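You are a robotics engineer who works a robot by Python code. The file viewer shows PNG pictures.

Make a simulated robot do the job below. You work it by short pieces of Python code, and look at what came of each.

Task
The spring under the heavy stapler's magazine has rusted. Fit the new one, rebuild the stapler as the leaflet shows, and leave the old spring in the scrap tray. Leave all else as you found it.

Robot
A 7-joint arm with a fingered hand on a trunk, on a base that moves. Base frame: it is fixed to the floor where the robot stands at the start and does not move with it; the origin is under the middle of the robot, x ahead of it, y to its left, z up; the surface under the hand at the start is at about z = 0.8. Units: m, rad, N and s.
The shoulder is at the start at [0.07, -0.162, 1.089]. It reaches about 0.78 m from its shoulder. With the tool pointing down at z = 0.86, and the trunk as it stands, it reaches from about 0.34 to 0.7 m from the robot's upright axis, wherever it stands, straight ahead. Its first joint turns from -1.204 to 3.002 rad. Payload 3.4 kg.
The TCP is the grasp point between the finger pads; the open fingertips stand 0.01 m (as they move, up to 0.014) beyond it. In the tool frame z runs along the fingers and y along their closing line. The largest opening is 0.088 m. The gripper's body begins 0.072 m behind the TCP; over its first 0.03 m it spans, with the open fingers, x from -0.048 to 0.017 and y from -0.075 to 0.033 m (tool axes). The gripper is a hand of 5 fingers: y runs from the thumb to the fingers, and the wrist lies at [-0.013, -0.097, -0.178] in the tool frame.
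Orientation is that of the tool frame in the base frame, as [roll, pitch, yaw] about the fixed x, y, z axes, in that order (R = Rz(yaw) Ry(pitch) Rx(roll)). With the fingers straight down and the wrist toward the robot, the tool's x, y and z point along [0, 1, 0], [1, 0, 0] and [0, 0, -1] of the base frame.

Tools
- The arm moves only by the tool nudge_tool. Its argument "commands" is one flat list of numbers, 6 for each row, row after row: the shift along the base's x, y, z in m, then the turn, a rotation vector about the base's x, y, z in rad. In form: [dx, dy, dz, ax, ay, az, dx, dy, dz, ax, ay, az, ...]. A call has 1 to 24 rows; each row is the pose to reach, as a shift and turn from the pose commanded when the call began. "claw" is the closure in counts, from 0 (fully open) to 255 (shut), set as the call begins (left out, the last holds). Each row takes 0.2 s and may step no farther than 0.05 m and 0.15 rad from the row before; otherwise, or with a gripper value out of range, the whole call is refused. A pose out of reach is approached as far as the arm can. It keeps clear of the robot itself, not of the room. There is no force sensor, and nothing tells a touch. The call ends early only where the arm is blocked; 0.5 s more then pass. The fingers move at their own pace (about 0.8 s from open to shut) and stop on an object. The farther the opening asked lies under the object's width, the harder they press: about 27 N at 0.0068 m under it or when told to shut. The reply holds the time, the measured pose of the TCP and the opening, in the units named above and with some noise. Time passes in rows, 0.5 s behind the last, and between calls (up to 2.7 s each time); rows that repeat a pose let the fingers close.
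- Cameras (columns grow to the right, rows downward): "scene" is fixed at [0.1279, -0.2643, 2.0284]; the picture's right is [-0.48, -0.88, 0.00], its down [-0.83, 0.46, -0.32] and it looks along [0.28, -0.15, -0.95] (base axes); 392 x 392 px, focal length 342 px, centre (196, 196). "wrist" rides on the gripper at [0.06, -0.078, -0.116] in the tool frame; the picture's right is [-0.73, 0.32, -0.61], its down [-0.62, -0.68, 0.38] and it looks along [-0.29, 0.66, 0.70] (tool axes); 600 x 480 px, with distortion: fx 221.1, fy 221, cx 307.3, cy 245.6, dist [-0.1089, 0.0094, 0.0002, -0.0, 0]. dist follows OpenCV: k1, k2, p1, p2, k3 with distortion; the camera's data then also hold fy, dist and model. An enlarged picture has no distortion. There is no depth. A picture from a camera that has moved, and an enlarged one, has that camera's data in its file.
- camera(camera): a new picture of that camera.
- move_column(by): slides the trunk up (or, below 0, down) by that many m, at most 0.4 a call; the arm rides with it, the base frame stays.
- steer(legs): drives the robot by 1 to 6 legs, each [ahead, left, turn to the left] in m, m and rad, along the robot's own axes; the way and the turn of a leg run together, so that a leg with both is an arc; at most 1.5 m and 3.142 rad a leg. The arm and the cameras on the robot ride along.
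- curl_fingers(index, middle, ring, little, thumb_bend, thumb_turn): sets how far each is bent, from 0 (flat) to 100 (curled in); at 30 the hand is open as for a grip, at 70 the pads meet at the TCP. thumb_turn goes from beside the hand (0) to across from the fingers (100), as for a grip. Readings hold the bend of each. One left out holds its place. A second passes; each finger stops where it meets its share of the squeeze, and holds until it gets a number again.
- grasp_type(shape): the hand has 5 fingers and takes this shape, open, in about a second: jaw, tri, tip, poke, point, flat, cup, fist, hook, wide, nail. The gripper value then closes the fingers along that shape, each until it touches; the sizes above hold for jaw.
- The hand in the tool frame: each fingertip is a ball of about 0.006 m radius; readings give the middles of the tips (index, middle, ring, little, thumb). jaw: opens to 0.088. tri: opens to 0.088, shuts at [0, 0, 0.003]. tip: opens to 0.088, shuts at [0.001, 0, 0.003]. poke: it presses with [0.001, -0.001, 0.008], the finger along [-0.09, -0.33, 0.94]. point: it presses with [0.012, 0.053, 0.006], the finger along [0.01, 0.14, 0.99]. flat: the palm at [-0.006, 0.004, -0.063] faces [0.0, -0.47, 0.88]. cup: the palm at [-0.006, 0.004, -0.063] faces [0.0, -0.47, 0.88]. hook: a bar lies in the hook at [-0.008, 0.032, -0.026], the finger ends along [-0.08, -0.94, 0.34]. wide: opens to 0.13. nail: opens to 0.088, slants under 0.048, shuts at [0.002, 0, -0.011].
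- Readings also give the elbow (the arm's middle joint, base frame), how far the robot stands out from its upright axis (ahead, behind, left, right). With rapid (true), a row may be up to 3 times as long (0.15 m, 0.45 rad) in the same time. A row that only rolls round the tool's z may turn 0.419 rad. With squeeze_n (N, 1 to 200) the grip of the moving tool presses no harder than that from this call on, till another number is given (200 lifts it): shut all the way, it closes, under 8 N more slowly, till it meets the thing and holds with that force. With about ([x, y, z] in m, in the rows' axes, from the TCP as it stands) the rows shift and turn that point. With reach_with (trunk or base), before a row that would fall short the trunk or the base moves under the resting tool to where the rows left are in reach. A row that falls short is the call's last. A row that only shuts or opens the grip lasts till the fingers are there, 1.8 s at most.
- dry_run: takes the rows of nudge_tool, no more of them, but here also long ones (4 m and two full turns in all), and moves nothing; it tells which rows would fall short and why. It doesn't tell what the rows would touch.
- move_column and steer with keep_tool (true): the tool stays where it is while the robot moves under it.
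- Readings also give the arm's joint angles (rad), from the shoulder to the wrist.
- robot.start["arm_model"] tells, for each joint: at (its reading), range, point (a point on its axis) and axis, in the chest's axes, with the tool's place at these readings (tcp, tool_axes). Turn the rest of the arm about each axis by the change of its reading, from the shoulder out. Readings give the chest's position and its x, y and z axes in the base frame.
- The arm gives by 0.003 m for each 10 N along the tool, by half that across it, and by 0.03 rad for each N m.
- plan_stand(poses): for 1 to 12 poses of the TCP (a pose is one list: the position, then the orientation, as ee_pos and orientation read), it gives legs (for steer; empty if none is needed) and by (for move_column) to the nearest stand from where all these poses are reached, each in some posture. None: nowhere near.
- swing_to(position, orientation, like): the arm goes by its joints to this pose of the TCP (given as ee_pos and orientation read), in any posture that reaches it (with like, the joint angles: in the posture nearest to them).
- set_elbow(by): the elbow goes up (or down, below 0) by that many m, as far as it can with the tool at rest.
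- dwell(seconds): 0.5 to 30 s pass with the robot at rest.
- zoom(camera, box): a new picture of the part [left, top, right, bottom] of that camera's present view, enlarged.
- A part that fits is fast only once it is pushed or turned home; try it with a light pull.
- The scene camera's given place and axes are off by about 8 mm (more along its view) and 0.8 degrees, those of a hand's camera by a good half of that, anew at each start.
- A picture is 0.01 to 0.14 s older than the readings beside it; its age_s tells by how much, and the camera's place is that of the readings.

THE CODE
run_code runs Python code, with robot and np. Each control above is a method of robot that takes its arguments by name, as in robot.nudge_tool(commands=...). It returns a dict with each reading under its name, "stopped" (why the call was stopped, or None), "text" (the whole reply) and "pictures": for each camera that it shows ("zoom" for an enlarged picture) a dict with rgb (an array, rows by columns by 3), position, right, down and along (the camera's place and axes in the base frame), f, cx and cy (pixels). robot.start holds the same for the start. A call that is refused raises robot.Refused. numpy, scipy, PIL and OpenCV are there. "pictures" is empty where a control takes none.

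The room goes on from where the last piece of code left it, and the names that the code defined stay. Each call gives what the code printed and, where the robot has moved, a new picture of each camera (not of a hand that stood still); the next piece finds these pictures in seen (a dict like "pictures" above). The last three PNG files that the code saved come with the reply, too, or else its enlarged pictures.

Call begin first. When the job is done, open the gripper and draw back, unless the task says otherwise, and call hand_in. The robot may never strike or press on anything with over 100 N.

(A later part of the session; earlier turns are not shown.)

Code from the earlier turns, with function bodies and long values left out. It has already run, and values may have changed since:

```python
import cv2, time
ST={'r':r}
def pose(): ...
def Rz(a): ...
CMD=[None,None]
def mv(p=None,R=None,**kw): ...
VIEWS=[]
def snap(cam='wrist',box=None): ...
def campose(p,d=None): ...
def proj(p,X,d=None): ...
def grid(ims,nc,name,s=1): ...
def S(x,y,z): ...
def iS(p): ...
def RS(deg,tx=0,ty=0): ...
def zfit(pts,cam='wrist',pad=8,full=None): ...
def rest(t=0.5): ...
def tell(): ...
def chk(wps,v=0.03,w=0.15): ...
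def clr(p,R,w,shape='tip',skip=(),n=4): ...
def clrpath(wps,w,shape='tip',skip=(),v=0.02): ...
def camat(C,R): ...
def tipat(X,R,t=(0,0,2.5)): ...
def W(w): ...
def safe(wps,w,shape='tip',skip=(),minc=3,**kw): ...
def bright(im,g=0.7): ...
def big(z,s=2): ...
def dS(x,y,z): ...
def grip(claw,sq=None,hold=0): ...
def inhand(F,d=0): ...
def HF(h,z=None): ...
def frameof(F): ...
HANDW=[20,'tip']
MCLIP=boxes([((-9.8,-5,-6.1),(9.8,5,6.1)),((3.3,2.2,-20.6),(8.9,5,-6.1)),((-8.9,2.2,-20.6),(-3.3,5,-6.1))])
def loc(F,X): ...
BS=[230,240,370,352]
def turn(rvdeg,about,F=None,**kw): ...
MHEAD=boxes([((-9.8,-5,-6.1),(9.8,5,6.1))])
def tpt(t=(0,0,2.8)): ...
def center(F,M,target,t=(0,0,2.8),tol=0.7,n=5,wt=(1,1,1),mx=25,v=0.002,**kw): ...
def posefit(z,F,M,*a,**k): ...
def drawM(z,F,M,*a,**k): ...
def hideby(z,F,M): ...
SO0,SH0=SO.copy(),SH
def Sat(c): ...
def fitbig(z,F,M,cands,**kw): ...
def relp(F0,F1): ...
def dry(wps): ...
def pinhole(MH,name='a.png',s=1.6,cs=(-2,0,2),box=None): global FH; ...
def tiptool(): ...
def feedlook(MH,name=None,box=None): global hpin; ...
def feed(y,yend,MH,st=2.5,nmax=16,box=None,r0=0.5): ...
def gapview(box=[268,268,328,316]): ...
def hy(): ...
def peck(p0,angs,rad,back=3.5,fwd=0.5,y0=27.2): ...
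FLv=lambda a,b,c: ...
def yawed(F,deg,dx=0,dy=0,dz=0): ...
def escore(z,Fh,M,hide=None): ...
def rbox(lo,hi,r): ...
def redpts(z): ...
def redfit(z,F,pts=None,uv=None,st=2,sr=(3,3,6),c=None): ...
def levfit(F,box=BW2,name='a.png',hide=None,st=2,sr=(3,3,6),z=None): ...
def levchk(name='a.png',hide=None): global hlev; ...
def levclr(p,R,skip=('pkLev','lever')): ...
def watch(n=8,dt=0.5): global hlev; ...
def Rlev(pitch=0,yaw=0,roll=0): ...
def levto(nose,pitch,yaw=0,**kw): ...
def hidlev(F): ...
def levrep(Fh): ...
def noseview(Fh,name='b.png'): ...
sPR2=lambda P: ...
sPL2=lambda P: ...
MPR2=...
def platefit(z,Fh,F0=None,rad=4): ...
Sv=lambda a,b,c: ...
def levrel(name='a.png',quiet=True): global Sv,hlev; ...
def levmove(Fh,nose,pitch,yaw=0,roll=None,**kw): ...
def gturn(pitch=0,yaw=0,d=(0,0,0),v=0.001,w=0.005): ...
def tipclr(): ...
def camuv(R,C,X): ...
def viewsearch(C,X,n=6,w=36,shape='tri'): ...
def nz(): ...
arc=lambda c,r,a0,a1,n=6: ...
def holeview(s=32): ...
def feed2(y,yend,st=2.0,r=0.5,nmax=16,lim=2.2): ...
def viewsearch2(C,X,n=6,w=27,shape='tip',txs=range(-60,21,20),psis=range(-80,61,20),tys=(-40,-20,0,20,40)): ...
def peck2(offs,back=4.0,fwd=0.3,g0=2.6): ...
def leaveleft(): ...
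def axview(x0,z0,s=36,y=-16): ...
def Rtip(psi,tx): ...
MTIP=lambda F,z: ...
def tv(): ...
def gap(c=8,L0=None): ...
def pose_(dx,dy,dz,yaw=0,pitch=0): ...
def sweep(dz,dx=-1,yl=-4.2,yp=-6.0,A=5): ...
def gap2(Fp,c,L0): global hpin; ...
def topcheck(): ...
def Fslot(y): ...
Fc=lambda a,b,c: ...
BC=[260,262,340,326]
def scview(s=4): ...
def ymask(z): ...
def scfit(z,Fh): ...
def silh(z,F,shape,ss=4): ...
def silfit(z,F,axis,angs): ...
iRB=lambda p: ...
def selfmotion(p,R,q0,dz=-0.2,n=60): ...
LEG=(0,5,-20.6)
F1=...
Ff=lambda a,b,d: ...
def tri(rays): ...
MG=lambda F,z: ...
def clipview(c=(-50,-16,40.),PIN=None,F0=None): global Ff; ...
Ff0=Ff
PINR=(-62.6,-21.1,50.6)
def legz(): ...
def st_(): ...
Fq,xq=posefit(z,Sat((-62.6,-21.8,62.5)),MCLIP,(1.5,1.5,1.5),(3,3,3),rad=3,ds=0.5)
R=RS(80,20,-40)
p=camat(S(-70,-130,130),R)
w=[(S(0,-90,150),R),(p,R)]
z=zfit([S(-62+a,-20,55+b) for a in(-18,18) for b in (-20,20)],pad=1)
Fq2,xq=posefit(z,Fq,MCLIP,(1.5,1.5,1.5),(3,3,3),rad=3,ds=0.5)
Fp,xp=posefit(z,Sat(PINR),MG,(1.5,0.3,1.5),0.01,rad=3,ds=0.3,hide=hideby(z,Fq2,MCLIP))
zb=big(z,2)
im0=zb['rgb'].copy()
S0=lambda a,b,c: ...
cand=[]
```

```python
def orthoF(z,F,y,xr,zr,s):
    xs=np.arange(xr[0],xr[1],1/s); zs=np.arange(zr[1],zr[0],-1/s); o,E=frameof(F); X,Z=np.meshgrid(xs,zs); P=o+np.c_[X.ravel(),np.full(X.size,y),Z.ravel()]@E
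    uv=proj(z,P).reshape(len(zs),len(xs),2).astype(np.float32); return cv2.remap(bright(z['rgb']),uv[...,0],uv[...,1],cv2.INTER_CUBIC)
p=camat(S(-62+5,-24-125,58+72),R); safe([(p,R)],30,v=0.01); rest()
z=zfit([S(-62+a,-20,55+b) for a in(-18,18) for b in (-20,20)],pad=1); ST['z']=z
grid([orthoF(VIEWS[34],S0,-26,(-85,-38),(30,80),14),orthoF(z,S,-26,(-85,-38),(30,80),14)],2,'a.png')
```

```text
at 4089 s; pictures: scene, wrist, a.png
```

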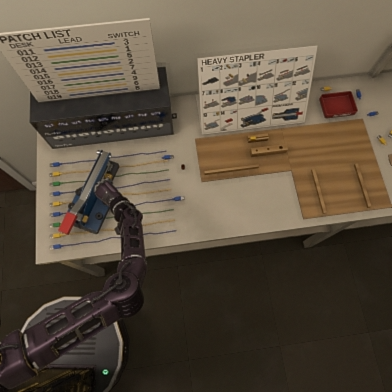

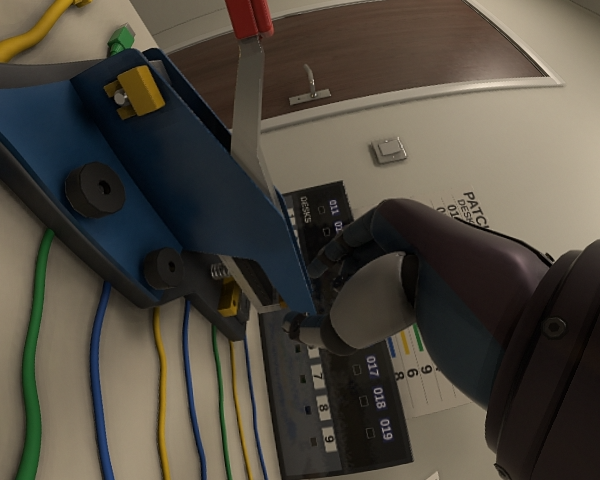

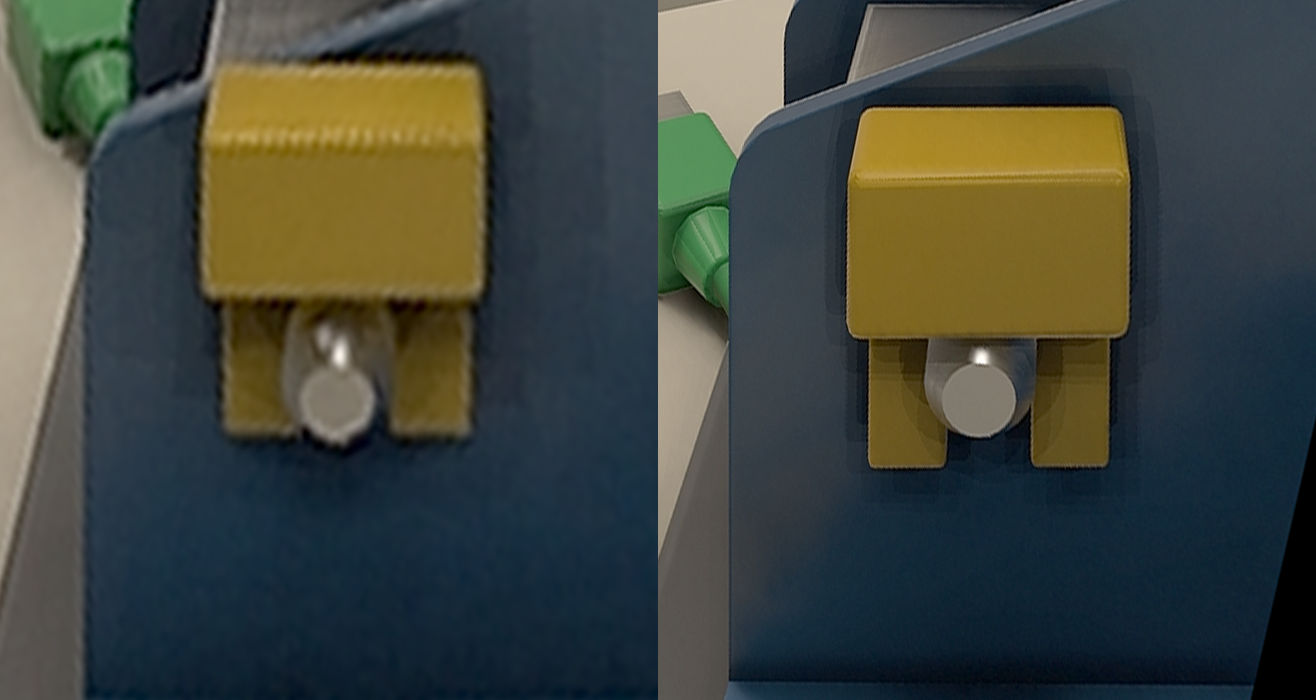

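```python
Rs=RS(0,31); Fr=Sat((-62.0,-22.1,61.5))
pk=tipat(Fr(0,-1,0.3),Rs); w=[(S(0,-100,150),R),(pk+dS(0,-45,60),Rs),(pk+dS(0,-8,16),Rs)]; print(chk(w+[(pk,Rs)]),clrpath(w,30),clr(pk,Rs,30))
safe(w,30,v=0.015); rest()
Fh=center(Fr,MCLIP,(0,-3,6),n=2,box=BS,sr=1.0,name=None); Fh=center(Fh,MHEAD,(0,-1.0,0.3),box=BS,tol=0.6,st=0.7,sr=0.5,name='a.png',v=0.0012); st_(); print(iS(Fh(0,0,0)))
```

```text
(0.516, 0.972, array([ 0.22,  0.93, -0.55,  1.88,  0.57, -0.77,  1.24])) (9.8, 'index', 'plateR') [(1.8, 'index', 'plateR'), (3.2, 'thumb', 'plateR'), (5.8, 'index', 'mag'), (10.1, 'thumb', 'mag')]
  c 0 [-1.  -8.8 16.4] [-0.8 -0.1  0.3  0.1  0.1  0.8]
  c 1 [ 0.4 -2.9  4.2] [ 0.1 -1.1  1.7 -0.3  1.9  1.2]
  c 0 [ 0.8 -2.8  3.5] [-0.4 -0.1  0.7 -0.1  0.5  0.4]
  c 1 [ 1.1 -1.8  0.9] [-0.8  1.1  0.6  0.   0.4  0.3]
  c 2 [-1.6 -0.8  1.9] [-1.8 -0.9 -0.3 -0.2 -0.2  0.1]
  c 3 [ 0.5 -0.1 -1.9] [-1.1  0.1  0.2 -0.   0.3  0.3]
  c 4 [ 0.5 -1.5  0.5] [-2.4  0.1 -0.  -0.2  0.3  0.2]
hand [-63.  -25.8  66.5] lag [-1.  -0.5 -0.3] 0.0307 41.6
[-64.3956 -23.1127  63.2605]
at 4100 s; pictures: scene, wrist, a.png
```

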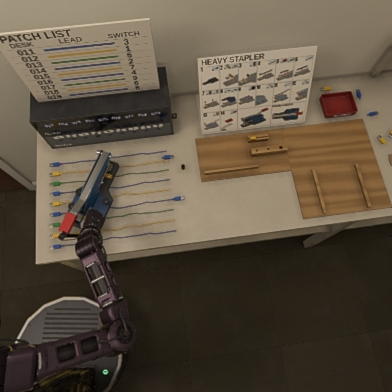

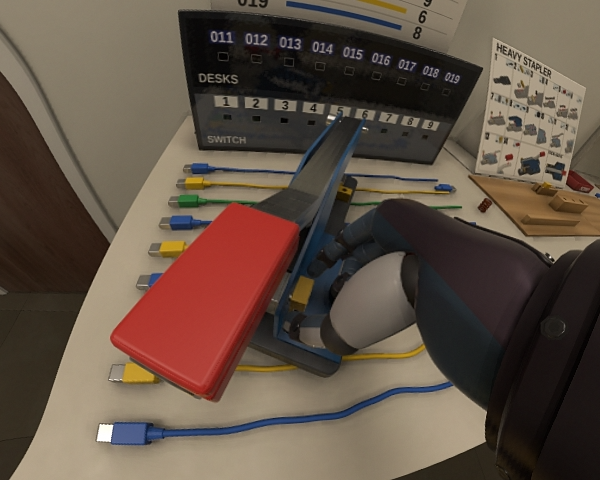

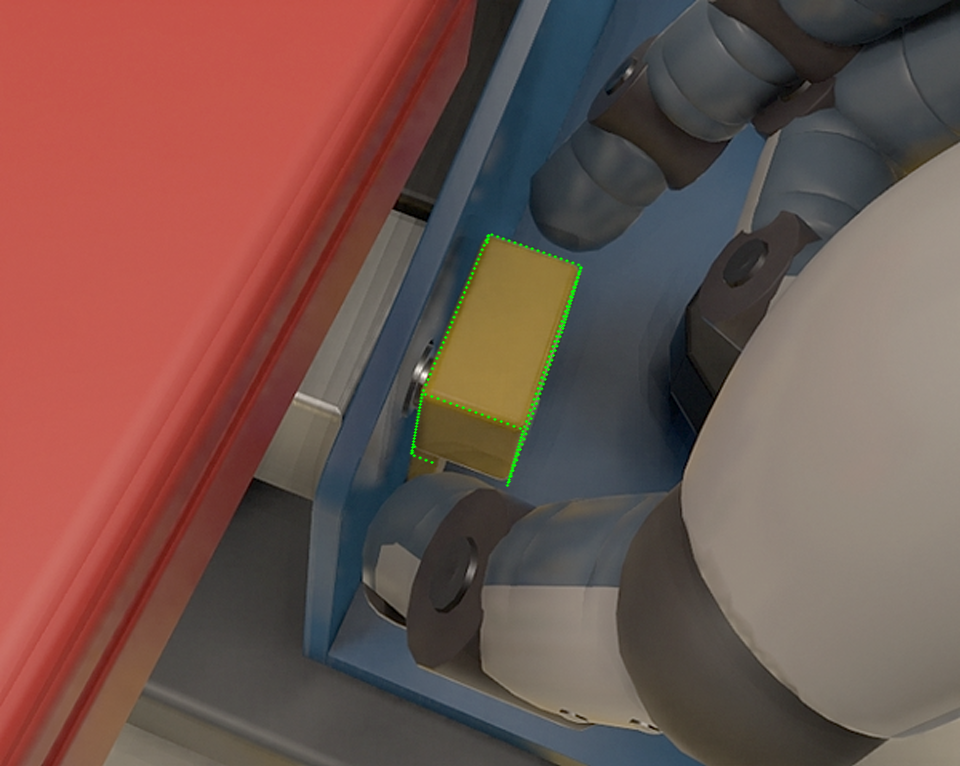

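```python
mv(CMD[0]+dS(0.5,0,-0.3)); grip(255,sq=14); HANDW[0]=18; st_()
z=snap('wrist',BC); ims=[bright(z['rgb'])]
for dz in (1,1,1,1,1):
    mv(CMD[0]+dS(0,0,dz),v=0.001); e=st_(); z=snap('wrist',BC); ims.append(bright(z['rgb']))
grid(ims,3,'a.png')
```

```text
grip 0.0156 [65.0, 97.0, 98.0, 99.0, 61.0, 100.0] [[0.008, 0.0109, 0.0033], [-0.0064, -0.0034, -0.045], [0.0015, -0.0154, 0.002]]
hand [-62.  -30.2  65.4] lag [-0.4 -4.9 -1.2] 0.0156 26.3
hand [-62.3 -29.2  65.3] lag [-0.8 -3.9 -2.2] 0.0171 26.6
hand [-61.8 -27.4  67.5] lag [-0.3 -2.  -1. ] 0.0149 26.8
hand [-61.8 -26.1  69.9] lag [-0.3 -0.8  0.3] 0.0148 25.3
hand [-60.5 -25.4  71.2] lag [ 1.1 -0.1  0.7] 0.0148 26.2
hand [-62.2 -25.7  71.4] lag [-0.7 -0.3 -0.1] 0.0147 25.9
at 4105 s; pictures: scene, wrist, a.png
```

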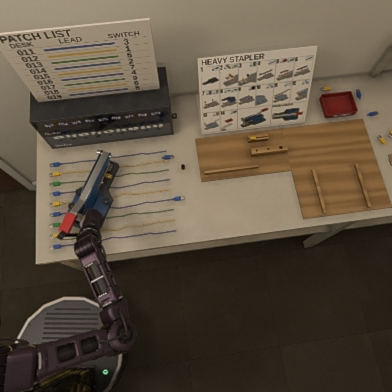

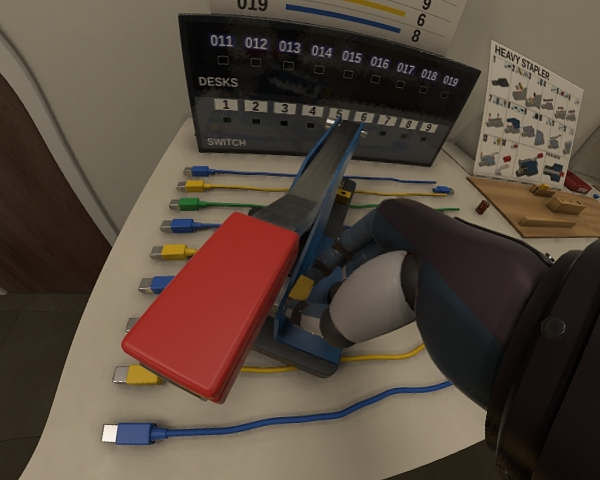

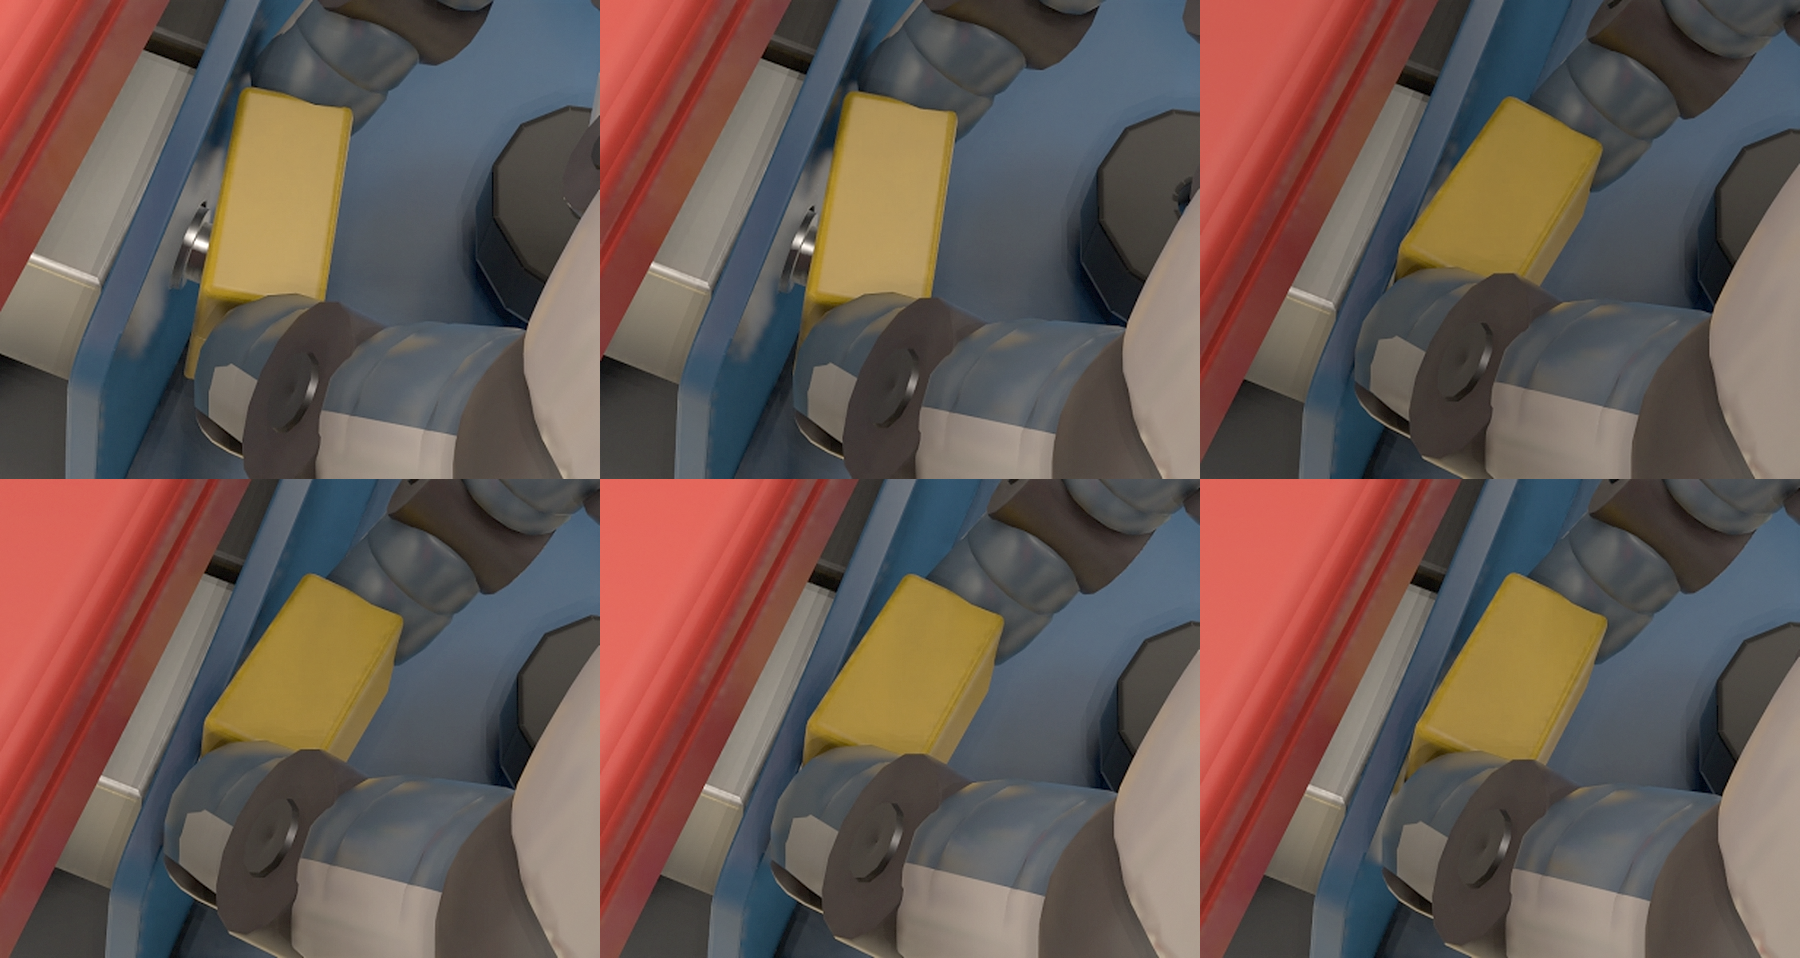

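```python
print(ST['r']['bend'],ST['r']['fingertips'])
z=snap('wrist',BS); ST['z']=z
F0=Sat((-62,-21.5,66.5))
Fh=fitbig(z,F0,MHEAD,[(0,b,0,r,0,a) for a in (-10,-5,0) for r in (-12,-6,0) for b in (0,1.5)],st=(1.5,1.5,0.7),sr=(5,3,5),rad=2,ds=0.5); print(relp(S,Fh),loc(Fh,tpt()))
zb=big(z,2); drawM(zb,Fh,MCLIP); grid([zb['rgb']],1,'a.png')
```

```text
[63.0, 100.0, 100.0, 100.0, 62.0, 100.0] [[0.0007, 0.0121, 0.003], [-0.0064, -0.0019, -0.049], [-0.0205, -0.0039, -0.0555], [-0.0313, -0.0039, -0.0591], [0.0029, -0.0138, 0.0024]]
(array([-62.5, -21. ,  67.4]), array([-0. ,  3.1, -6.3])) [ 0.1691 -2.8283  1.1525]
at 4105 s; pictures: a.png
```

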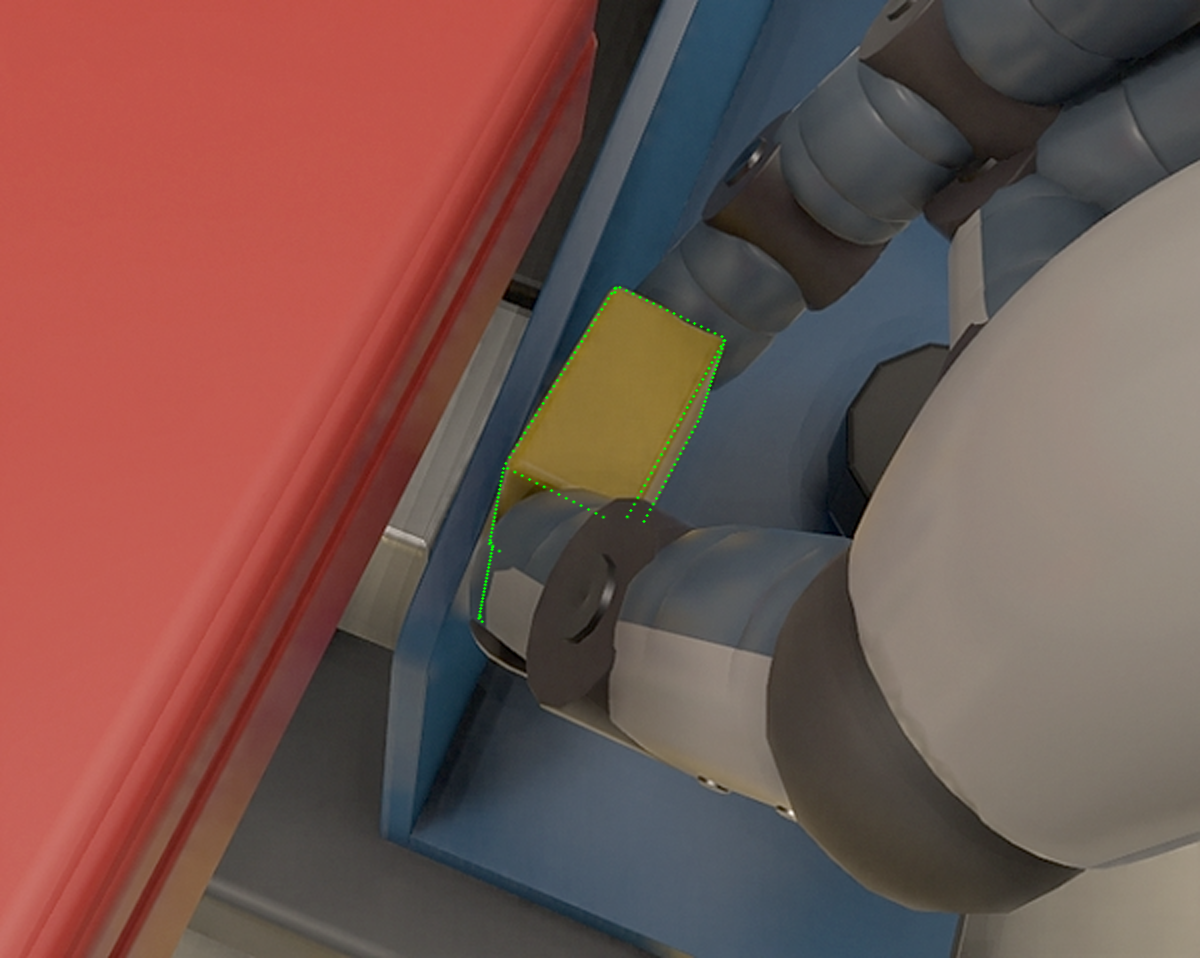

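```python
hclip=inhand(Fh); turn((0,-2.5,6.0),Fh(0,3.6,-14),S,w=0.03); st_()
def cv_(name='a.png',pr=True):
    global hclip
    z=snap('wrist',BS); ST['z']=z; c=np.array((-50,-16,40.))
    Fh,xh=posefit(z,HF(hclip,z),MHEAD,(0.7,1,0.3),(2,1,3),rad=2,ds=0.4); hd=hideby(z,Fh,MHEAD)
    M0=dict(MPR2); M0['L']=[(a-c,b-c) for a,b in MPR2['L']]
    if MPR2.get('sdf'): M0['sdf']=lambda P:MPR2['sdf'](P+c)
    G=lambda a,b,d:Ff0(a+c[0],b+c[1],d+c[2])
    F1,x1=posefit(z,G,M0,(1.5,1.5,0.3),(0.1,0.1,0.5),rad=2.5,ds=1.0,hide=hd); Ff=lambda a,b,d:F1(a-c[0],b-c[1],d-c[2])
    zb=big(z,2); drawM(zb,Fh,MCLIP); drawM(zb,Ff,MPR2,(255,0,0),hd); ST['zb']=zb
    if name: grid([zb['rgb']],1,name)
    print('  clip',xh.round(1),'plate',x1.round(1),'head',relp(Ff,Fh),'LEG',loc(Ff,Fh(*LEG)).round(1)); return Fh,Ff
Fh,Ff=cv_()
for dz in (3,3,3,3):
    mv(CMD[0]+dS(0,0,dz),v=0.001); e=st_()
Fh,Ff=cv_()
```

```text
hand [-60.7 -30.1  70.3] lag [ 0.8 -4.9 -1.2] 0.0129 19.8
Traceback (most recent call last):
  File "code51", line 17, in vispts
    P,Tn=samples(M['L'],ds); o,E=frameof(F); C=np.linalg.solve(E.T,campose(z)[0]-o); ok=np.ones(len(P),bool)
                                 ~~~~~~~^^^
  File "code51", line 3, in frameof
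    o=F(0,0,0); return o,np.array([F(1,0,0),F(0,1,0),F(0,0,1)])-o
  File "code493", line 9, in <lambda>
    G=lambda a,b,d:Ff0(a+c[0],b+c[1],d+c[2])
                   ~~~^^^^^^^^^^^^^^^^^^^^^^
  File "code470", line 9, in <lambda>
    Ff=lambda a,b,d:F1(a-c[0],b-c[1],d-c[2])
                              ~^~~~~
numpy._core._exceptions._UFuncNoLoopError: ufunc 'subtract' did not contain a loop with signature matching types (dtype('float64'), dtype('<U1')) -> None
at 4106 s; pictures: scene, wrist, 5231_zoom.png
```

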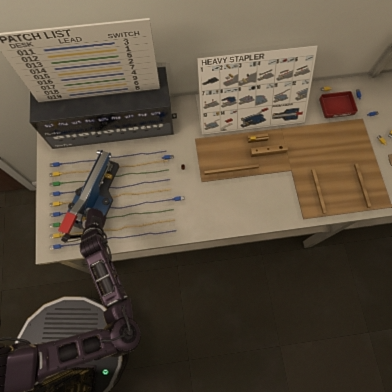

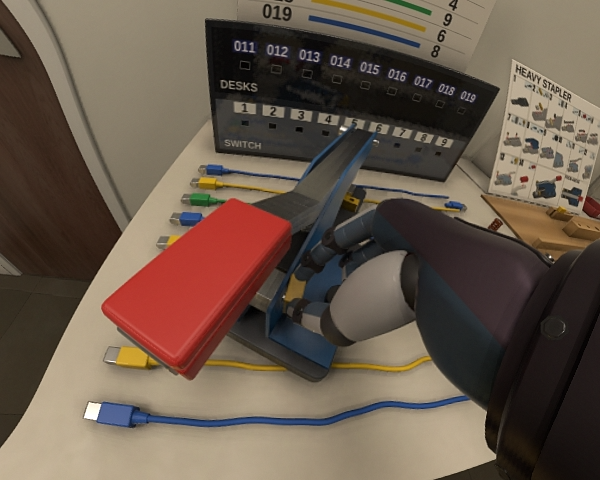

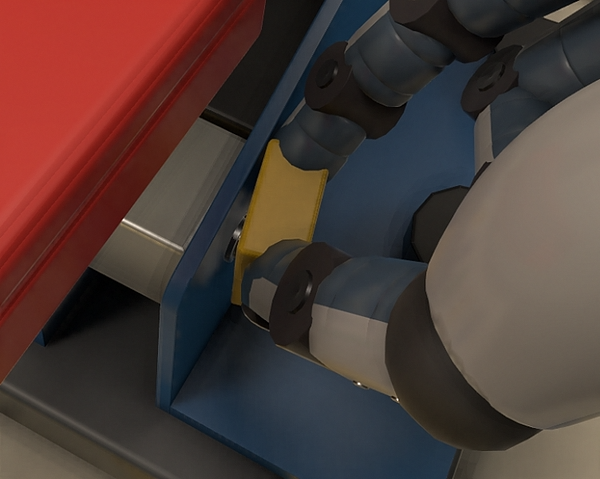

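```python
tell(); print(ST['r']['bend'],ST['r']['fingertips']); print(clr(*pose(),18,n=6)); print(clr(CMD[0],CMD[1],18,n=6))
z=snap('wrist',[240,200,400,328]); grid([bright(z['rgb'])],1,'a.png',2)
f=snap('scene'); u,v=proj(f,S(-70,-20,100)); zs_=snap('scene',[int(u-32),int(v-32),int(u+33),int(v+33)]); grid([bright(zs_['rgb'])],1,'b.png',2.2)
```

```text
S [-61.  -30.5  70.6] err [ 0.5 -5.3 -1. ] [-0.11  0.29 -0.38] grip 0.0129 q [ 0.143  0.866 -0.391  1.862  0.707 -0.771  0.941]
[70.0, 100.0, 100.0, 100.0, 63.0, 100.0] [[0.0079, 0.0066, 0.0031], [-0.0064, -0.0019, -0.049], [-0.0211, -0.0023, -0.0548], [-0.0313, -0.0039, -0.0591], [0.0033, -0.0132, 0.0022]]
[(6.5, 'index', 'plateR'), (10.4, 'thumb', 'plateR'), (10.8, 'thumb', 'pinRs'), (11.0, 'index', 'pinRs'), (11.1, 'index', 'mag'), (14.5, 'thumb', 'mag')]
[(1.1, 'index', 'plateR'), (5.6, 'thumb', 'plateR'), (5.9, 'index', 'mag'), (9.6, 'thumb', 'mag'), (11.4, 'index', 'pinRs'), (11.5, 'thumb', 'pinRs')]
at 4106 s; pictures: a.png, b.png
```

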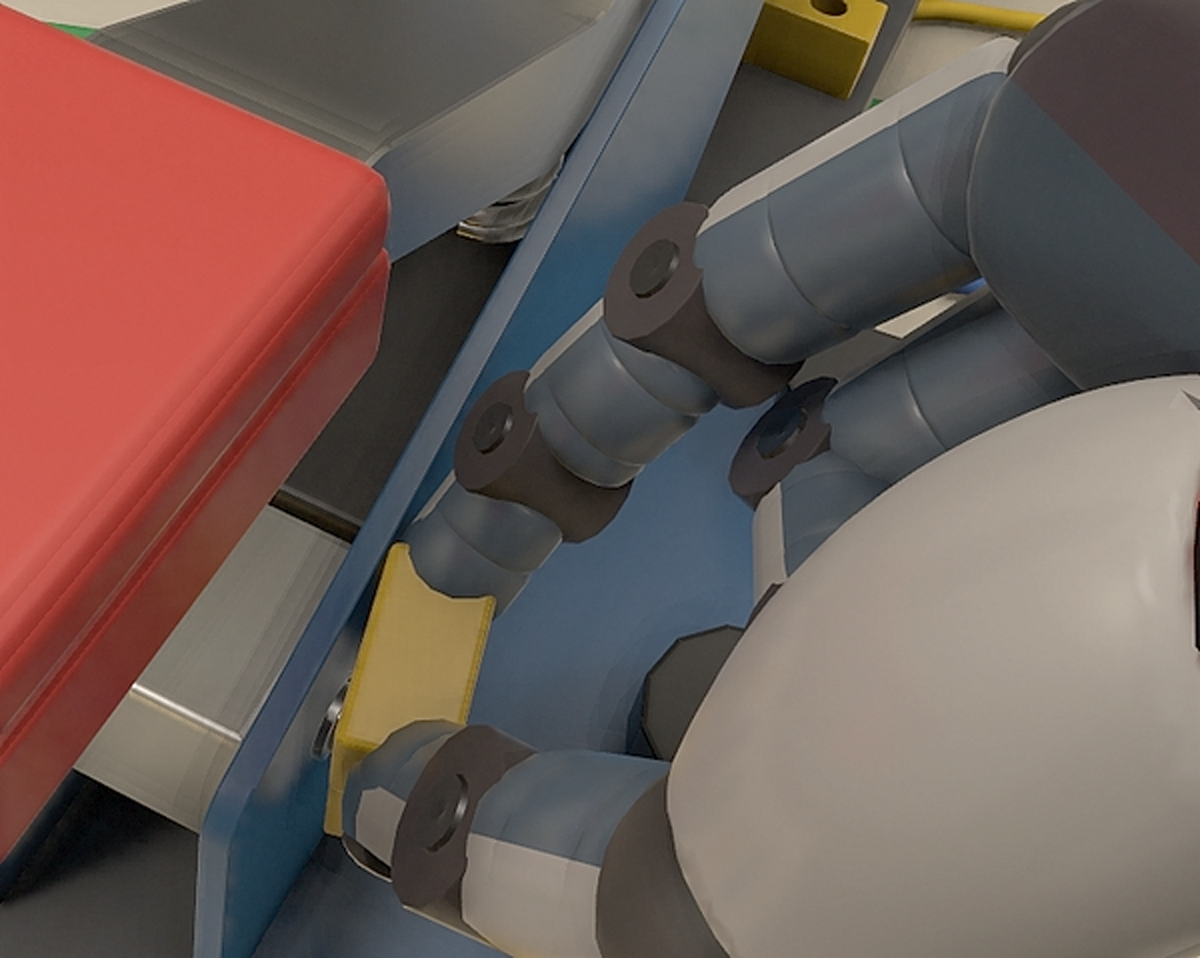

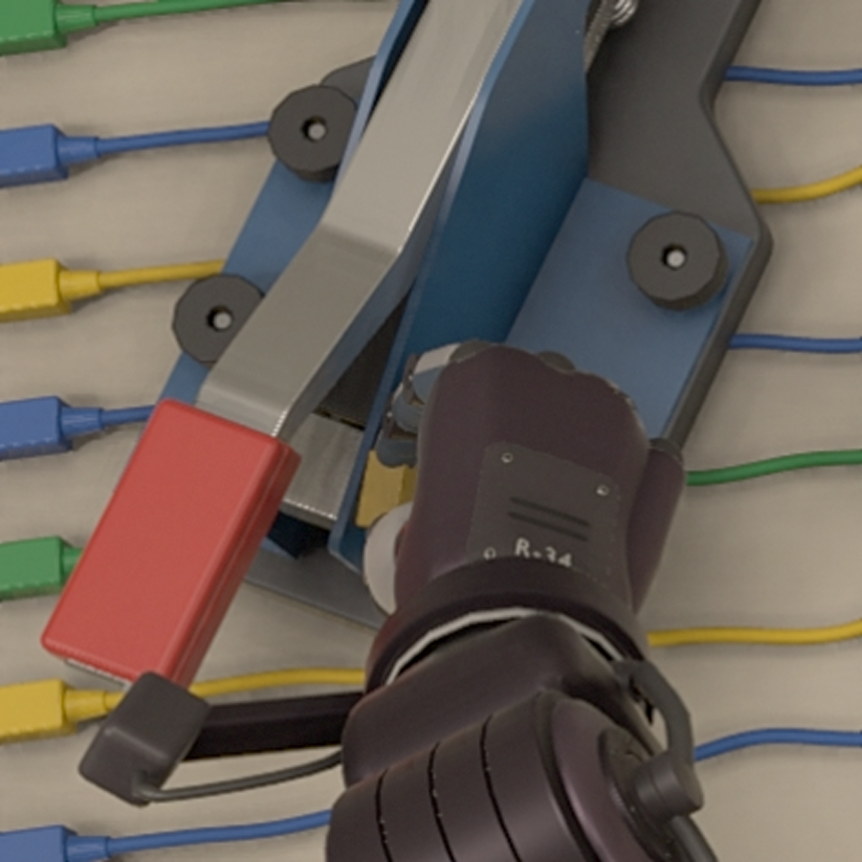

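```python
c_=np.array((-50,-16,40.)); Ff0=(lambda o,E:(lambda a,b,d:o+np.array([a,b,d],float)@E))(*frameof(lambda a,b,d:F1(a-c_[0],b-c_[1],d-c_[2]))); print(relp(S,Ff0))
def ft_(): print('    tips',ST['r']['fingertips'][0],ST['r']['fingertips'][4])
turn((0,2.5,-6.0),S(-62.5,-17.5,53),S,w=0.03); st_(); ft_(); rest(); st_(); ft_()
Fh,Ff=cv_()
```

```text
(array([-3. ,  1.3, -2. ]), array([ 0.1, -0.4, -0.1]))
hand [-62.2 -26.2  71.9] lag [-0.7 -0.9  0.3] 0.0106 19.9
    tips [0.001, 0.0094, 0.0027] [0.0025, -0.0105, 0.0024]
hand [-62.3 -26.1  71.6] lag [-0.8 -0.8  0.1] 0.0103 19.9
    tips [0.001, 0.0094, 0.0027] [0.0025, -0.0105, 0.0024]
  clip [-0.5  0.2 -0.   1.6  0.1  0.5] plate [ 1.9  0.5 -0.1  0.1 -0.  -0. ] head (array([-61.3, -22.6,  70.3]), array([ 1.1,  3.5, -5.7])) LEG [-62.  -17.2  49.8]
at 4108 s; pictures: scene, wrist, a.png
```

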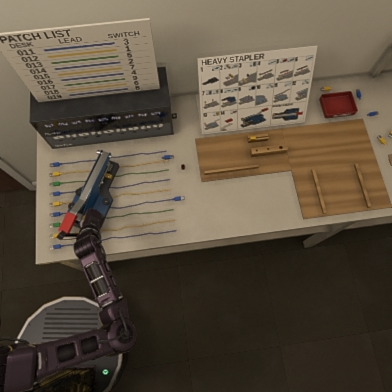

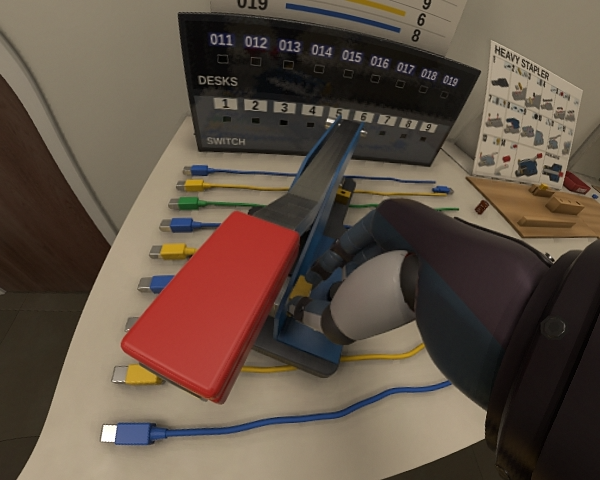

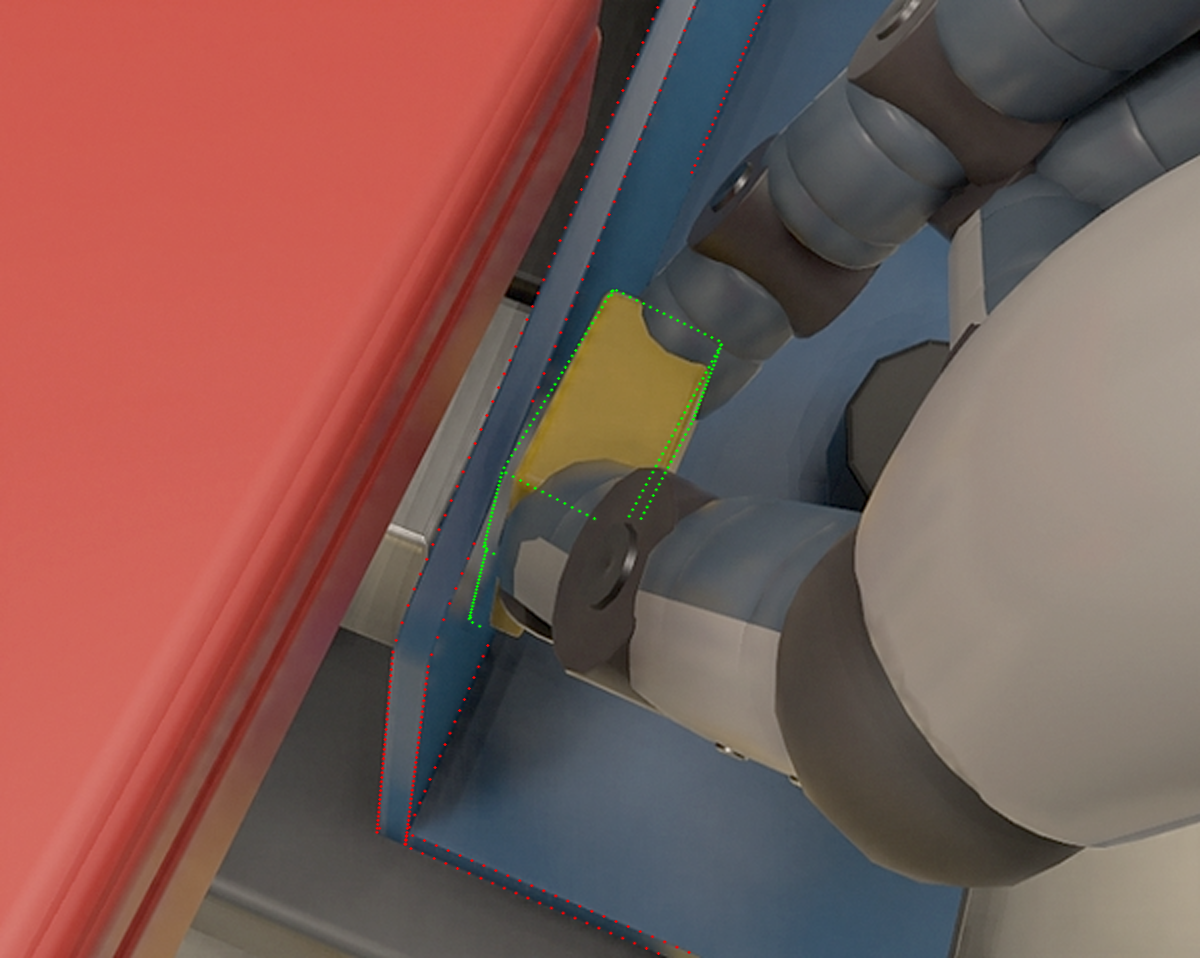

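```python
ims=[]
for dz in (3,3,3,2):
    mv(CMD[0]+dS(0,0,dz),v=0.001); e=st_(); ft_()
    ims.append(bright(snap('wrist',BC)['rgb']))
    if abs(e[1])>3 or e[2]<-3: break
grid(ims,2,'a.png',1.2)
```

```text
hand [-62.1 -25.2  74.4] lag [-0.6  0.1 -0.1] 0.0103 19.9
    tips [0.001, 0.0094, 0.0027] [0.0025, -0.0105, 0.0024]
hand [-62.  -25.7  78.2] lag [-0.5 -0.4  0.7] 0.0105 19.9
    tips [0.001, 0.0094, 0.0027] [0.0025, -0.0105, 0.0024]
hand [-62.  -25.4  80.9] lag [-0.5 -0.1  0.3] 0.0105 19.9
    tips [0.001, 0.0094, 0.0027] [0.0025, -0.0105, 0.0024]
hand [-61.9 -25.5  82.3] lag [-0.3 -0.2 -0.2] 0.0105 19.9
    tips [0.001, 0.0094, 0.0027] [0.0025, -0.0105, 0.0024]
at 4111 s; pictures: scene, wrist, a.png
```

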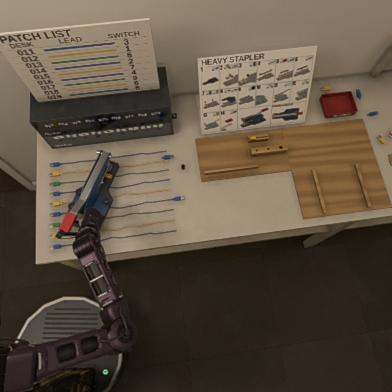

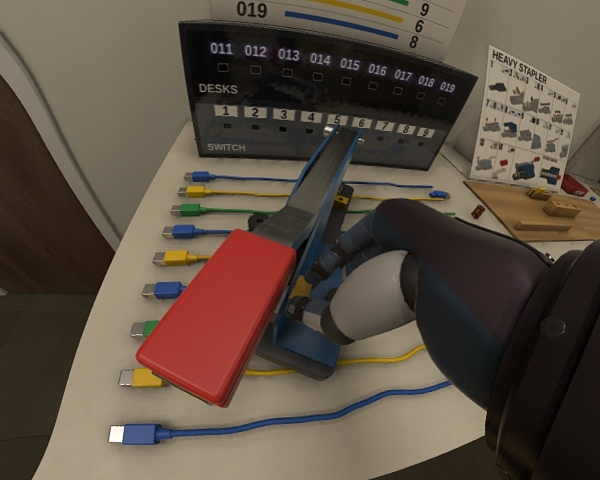

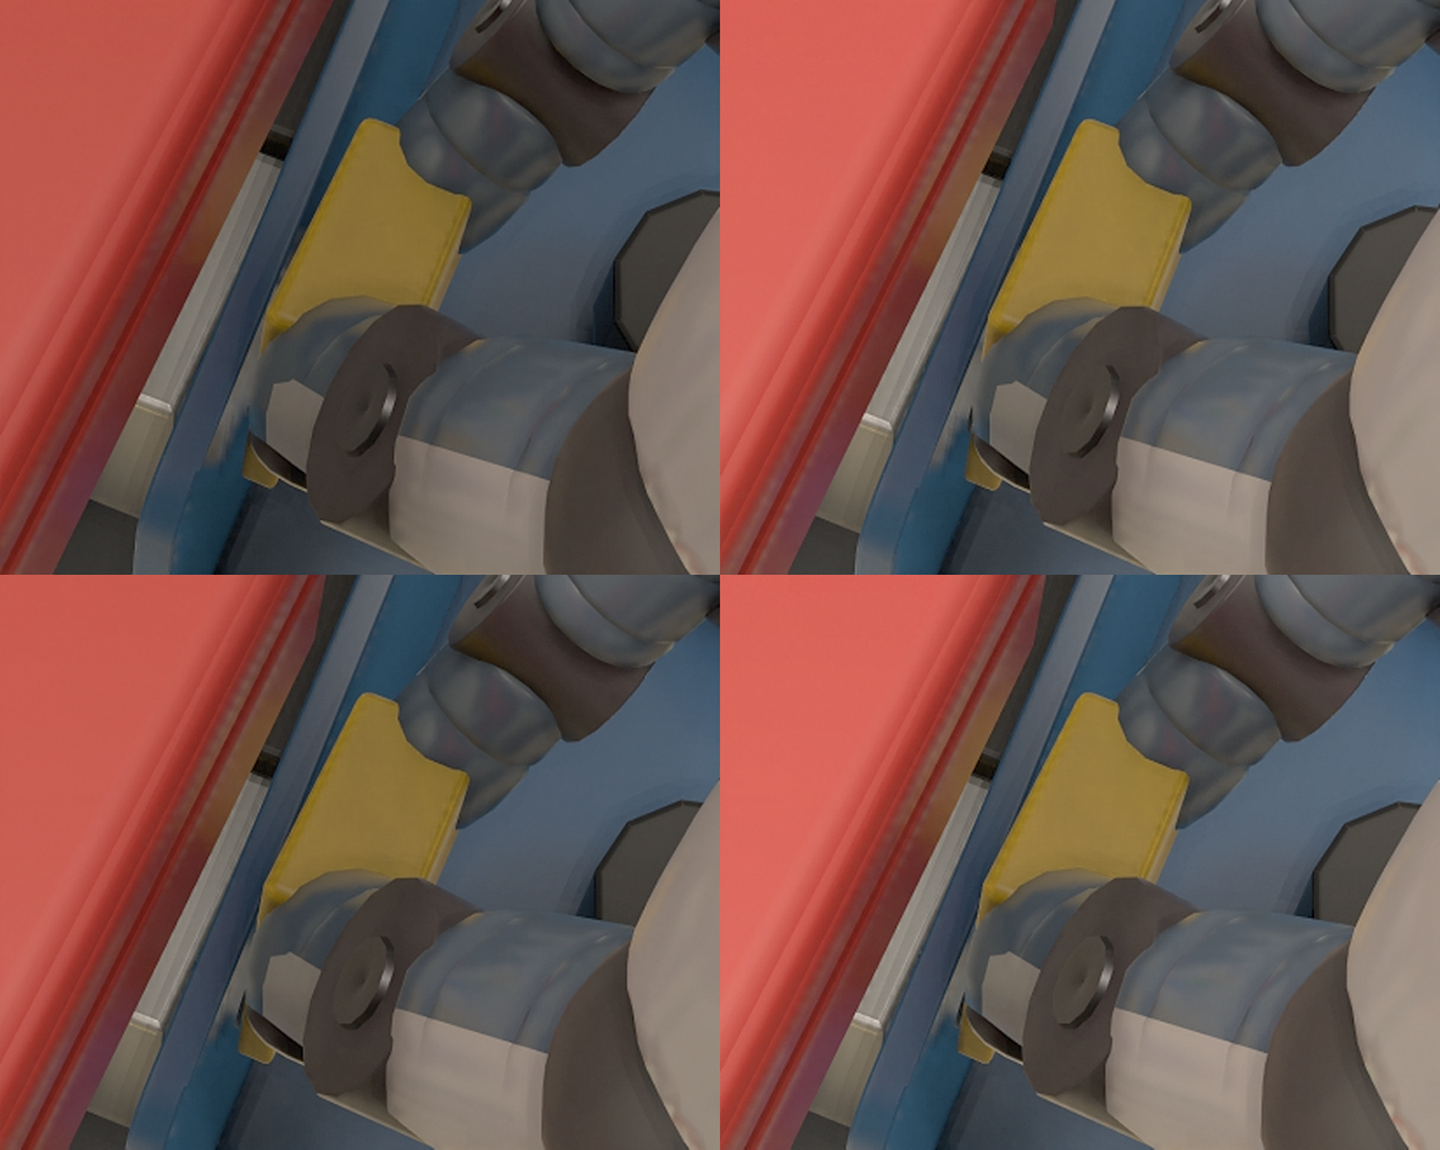

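```python
mv(CMD[0]+dS(0,-0.5,7),v=0.002); rest(1.0); mv(CMD[0]+dS(0,0,-7),v=0.001); st_()
for i in range(11):
    mv(CMD[0]+dS(0,0,-1.6),v=0.0008); e=st_()
    if abs(e[1])>3 or e[2]>2.3: break
ft_(); grid([bright(snap('wrist',BC)['rgb'])],1,'a.png',1.5)
```

```text
hand [-62.6 -26.3  83.7] lag [-1.1 -0.5  1.2] 0.0101 20.2
hand [-61.5 -26.2  81.1] lag [ 0.  -0.4  0.2] 0.0101 19.5
hand [-61.3 -26.1  80.8] lag [ 0.2 -0.3  1.5] 0.0101 19.5
hand [-62.3 -26.2  78.1] lag [-0.8 -0.4  0.4] 0.0101 19.5
hand [-61.7 -25.9  77. ] lag [-0.2 -0.   0.9] 0.0101 19.5
hand [-62.5 -26.   75. ] lag [-1.  -0.2  0.5] 0.01 19.5
hand [-61.8 -26.1  73.2] lag [-0.3 -0.3  0.2] 0.01 19.5
hand [-62.4 -25.7  72.8] lag [-0.9  0.1  1.4] 0.0088 20.1
hand [-62.3 -26.   69.2] lag [-0.8 -0.2 -0.5] 0.0081 20.1
hand [-62.4 -26.3  67.4] lag [-0.9 -0.5 -0.7] 0.0077 18.8
hand [-61.  -26.7  66.8] lag [ 0.5 -0.9  0.3] 0.0076 20.4
hand [-62.1 -26.4  67.5] lag [-0.6 -0.6  2.6] 0.0076 20.4
    tips [0.0012, 0.0082, 0.0029] [0.0011, -0.0122, 0.002]
at 4122 s; pictures: scene, wrist, a.png
```

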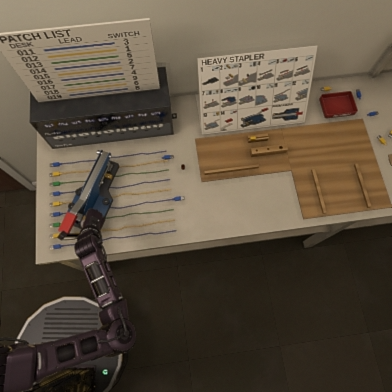

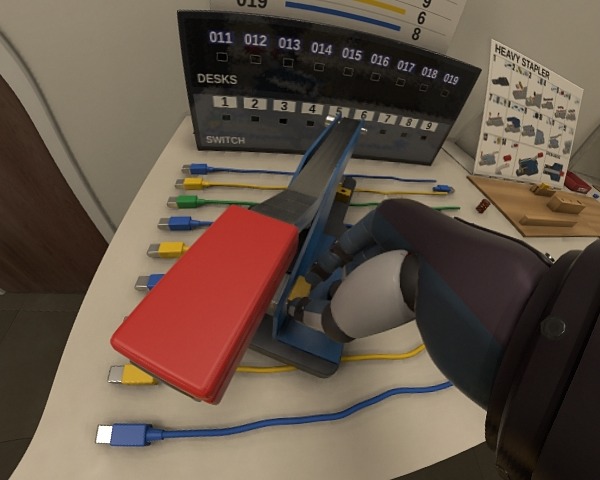

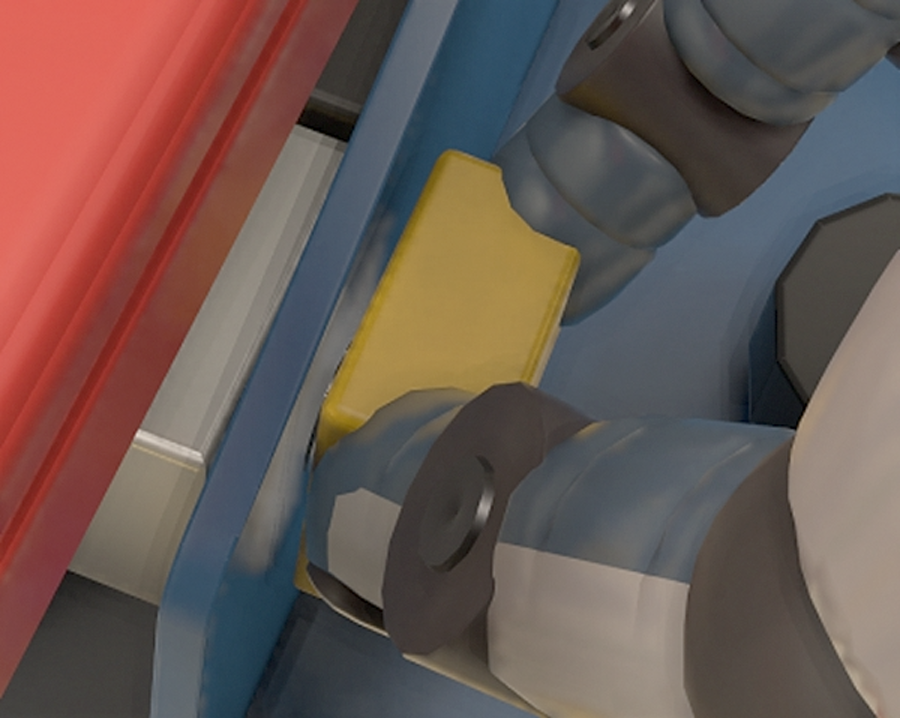

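```python
mv(CMD[0]+dS(0,0,-0.8)); st_(); mv(CMD[0]+dS(0,0,2.2),v=0.001); st_()
mv(claw=W(30),hold=2); HANDW[0]=30; st_(); ims=[bright(snap('wrist',BC)['rgb'])]
mv(CMD[0]+dS(0,-3,6),v=0.002); mv(CMD[0]+dS(0,-12,18),v=0.004); safe([(CMD[0]+dS(0,-35,35),None)],30,v=0.01)
RV=RS(80,20,-40); pV=camat(S(-62+5,-24-125,58+72),RV); safe([(S(0,-100,150),RV),(pV,RV)],30,v=0.02); rest()
z=zfit([S(-62+a,-20,55+b) for a in(-18,18) for b in (-20,20)],pad=1); ST['z']=z
grid([orthoF(VIEWS[34],S0,-26,(-85,-38),(30,80),14),orthoF(z,S,-26,(-85,-38),(30,80),14)],2,'a.png'); grid(ims,1,'b.png')
```

```text
hand [-62.3 -26.4  67.2] lag [-0.7 -0.6  3.1] 0.0076 19.7
hand [-62.3 -25.9  68.1] lag [-0.8 -0.1  1.8] 0.0075 20.1
hand [-62.5 -25.9  66.7] lag [-1.  -0.1  0.4] 0.0297 42.5
at 4134 s; pictures: scene, wrist, a.png, b.png
```

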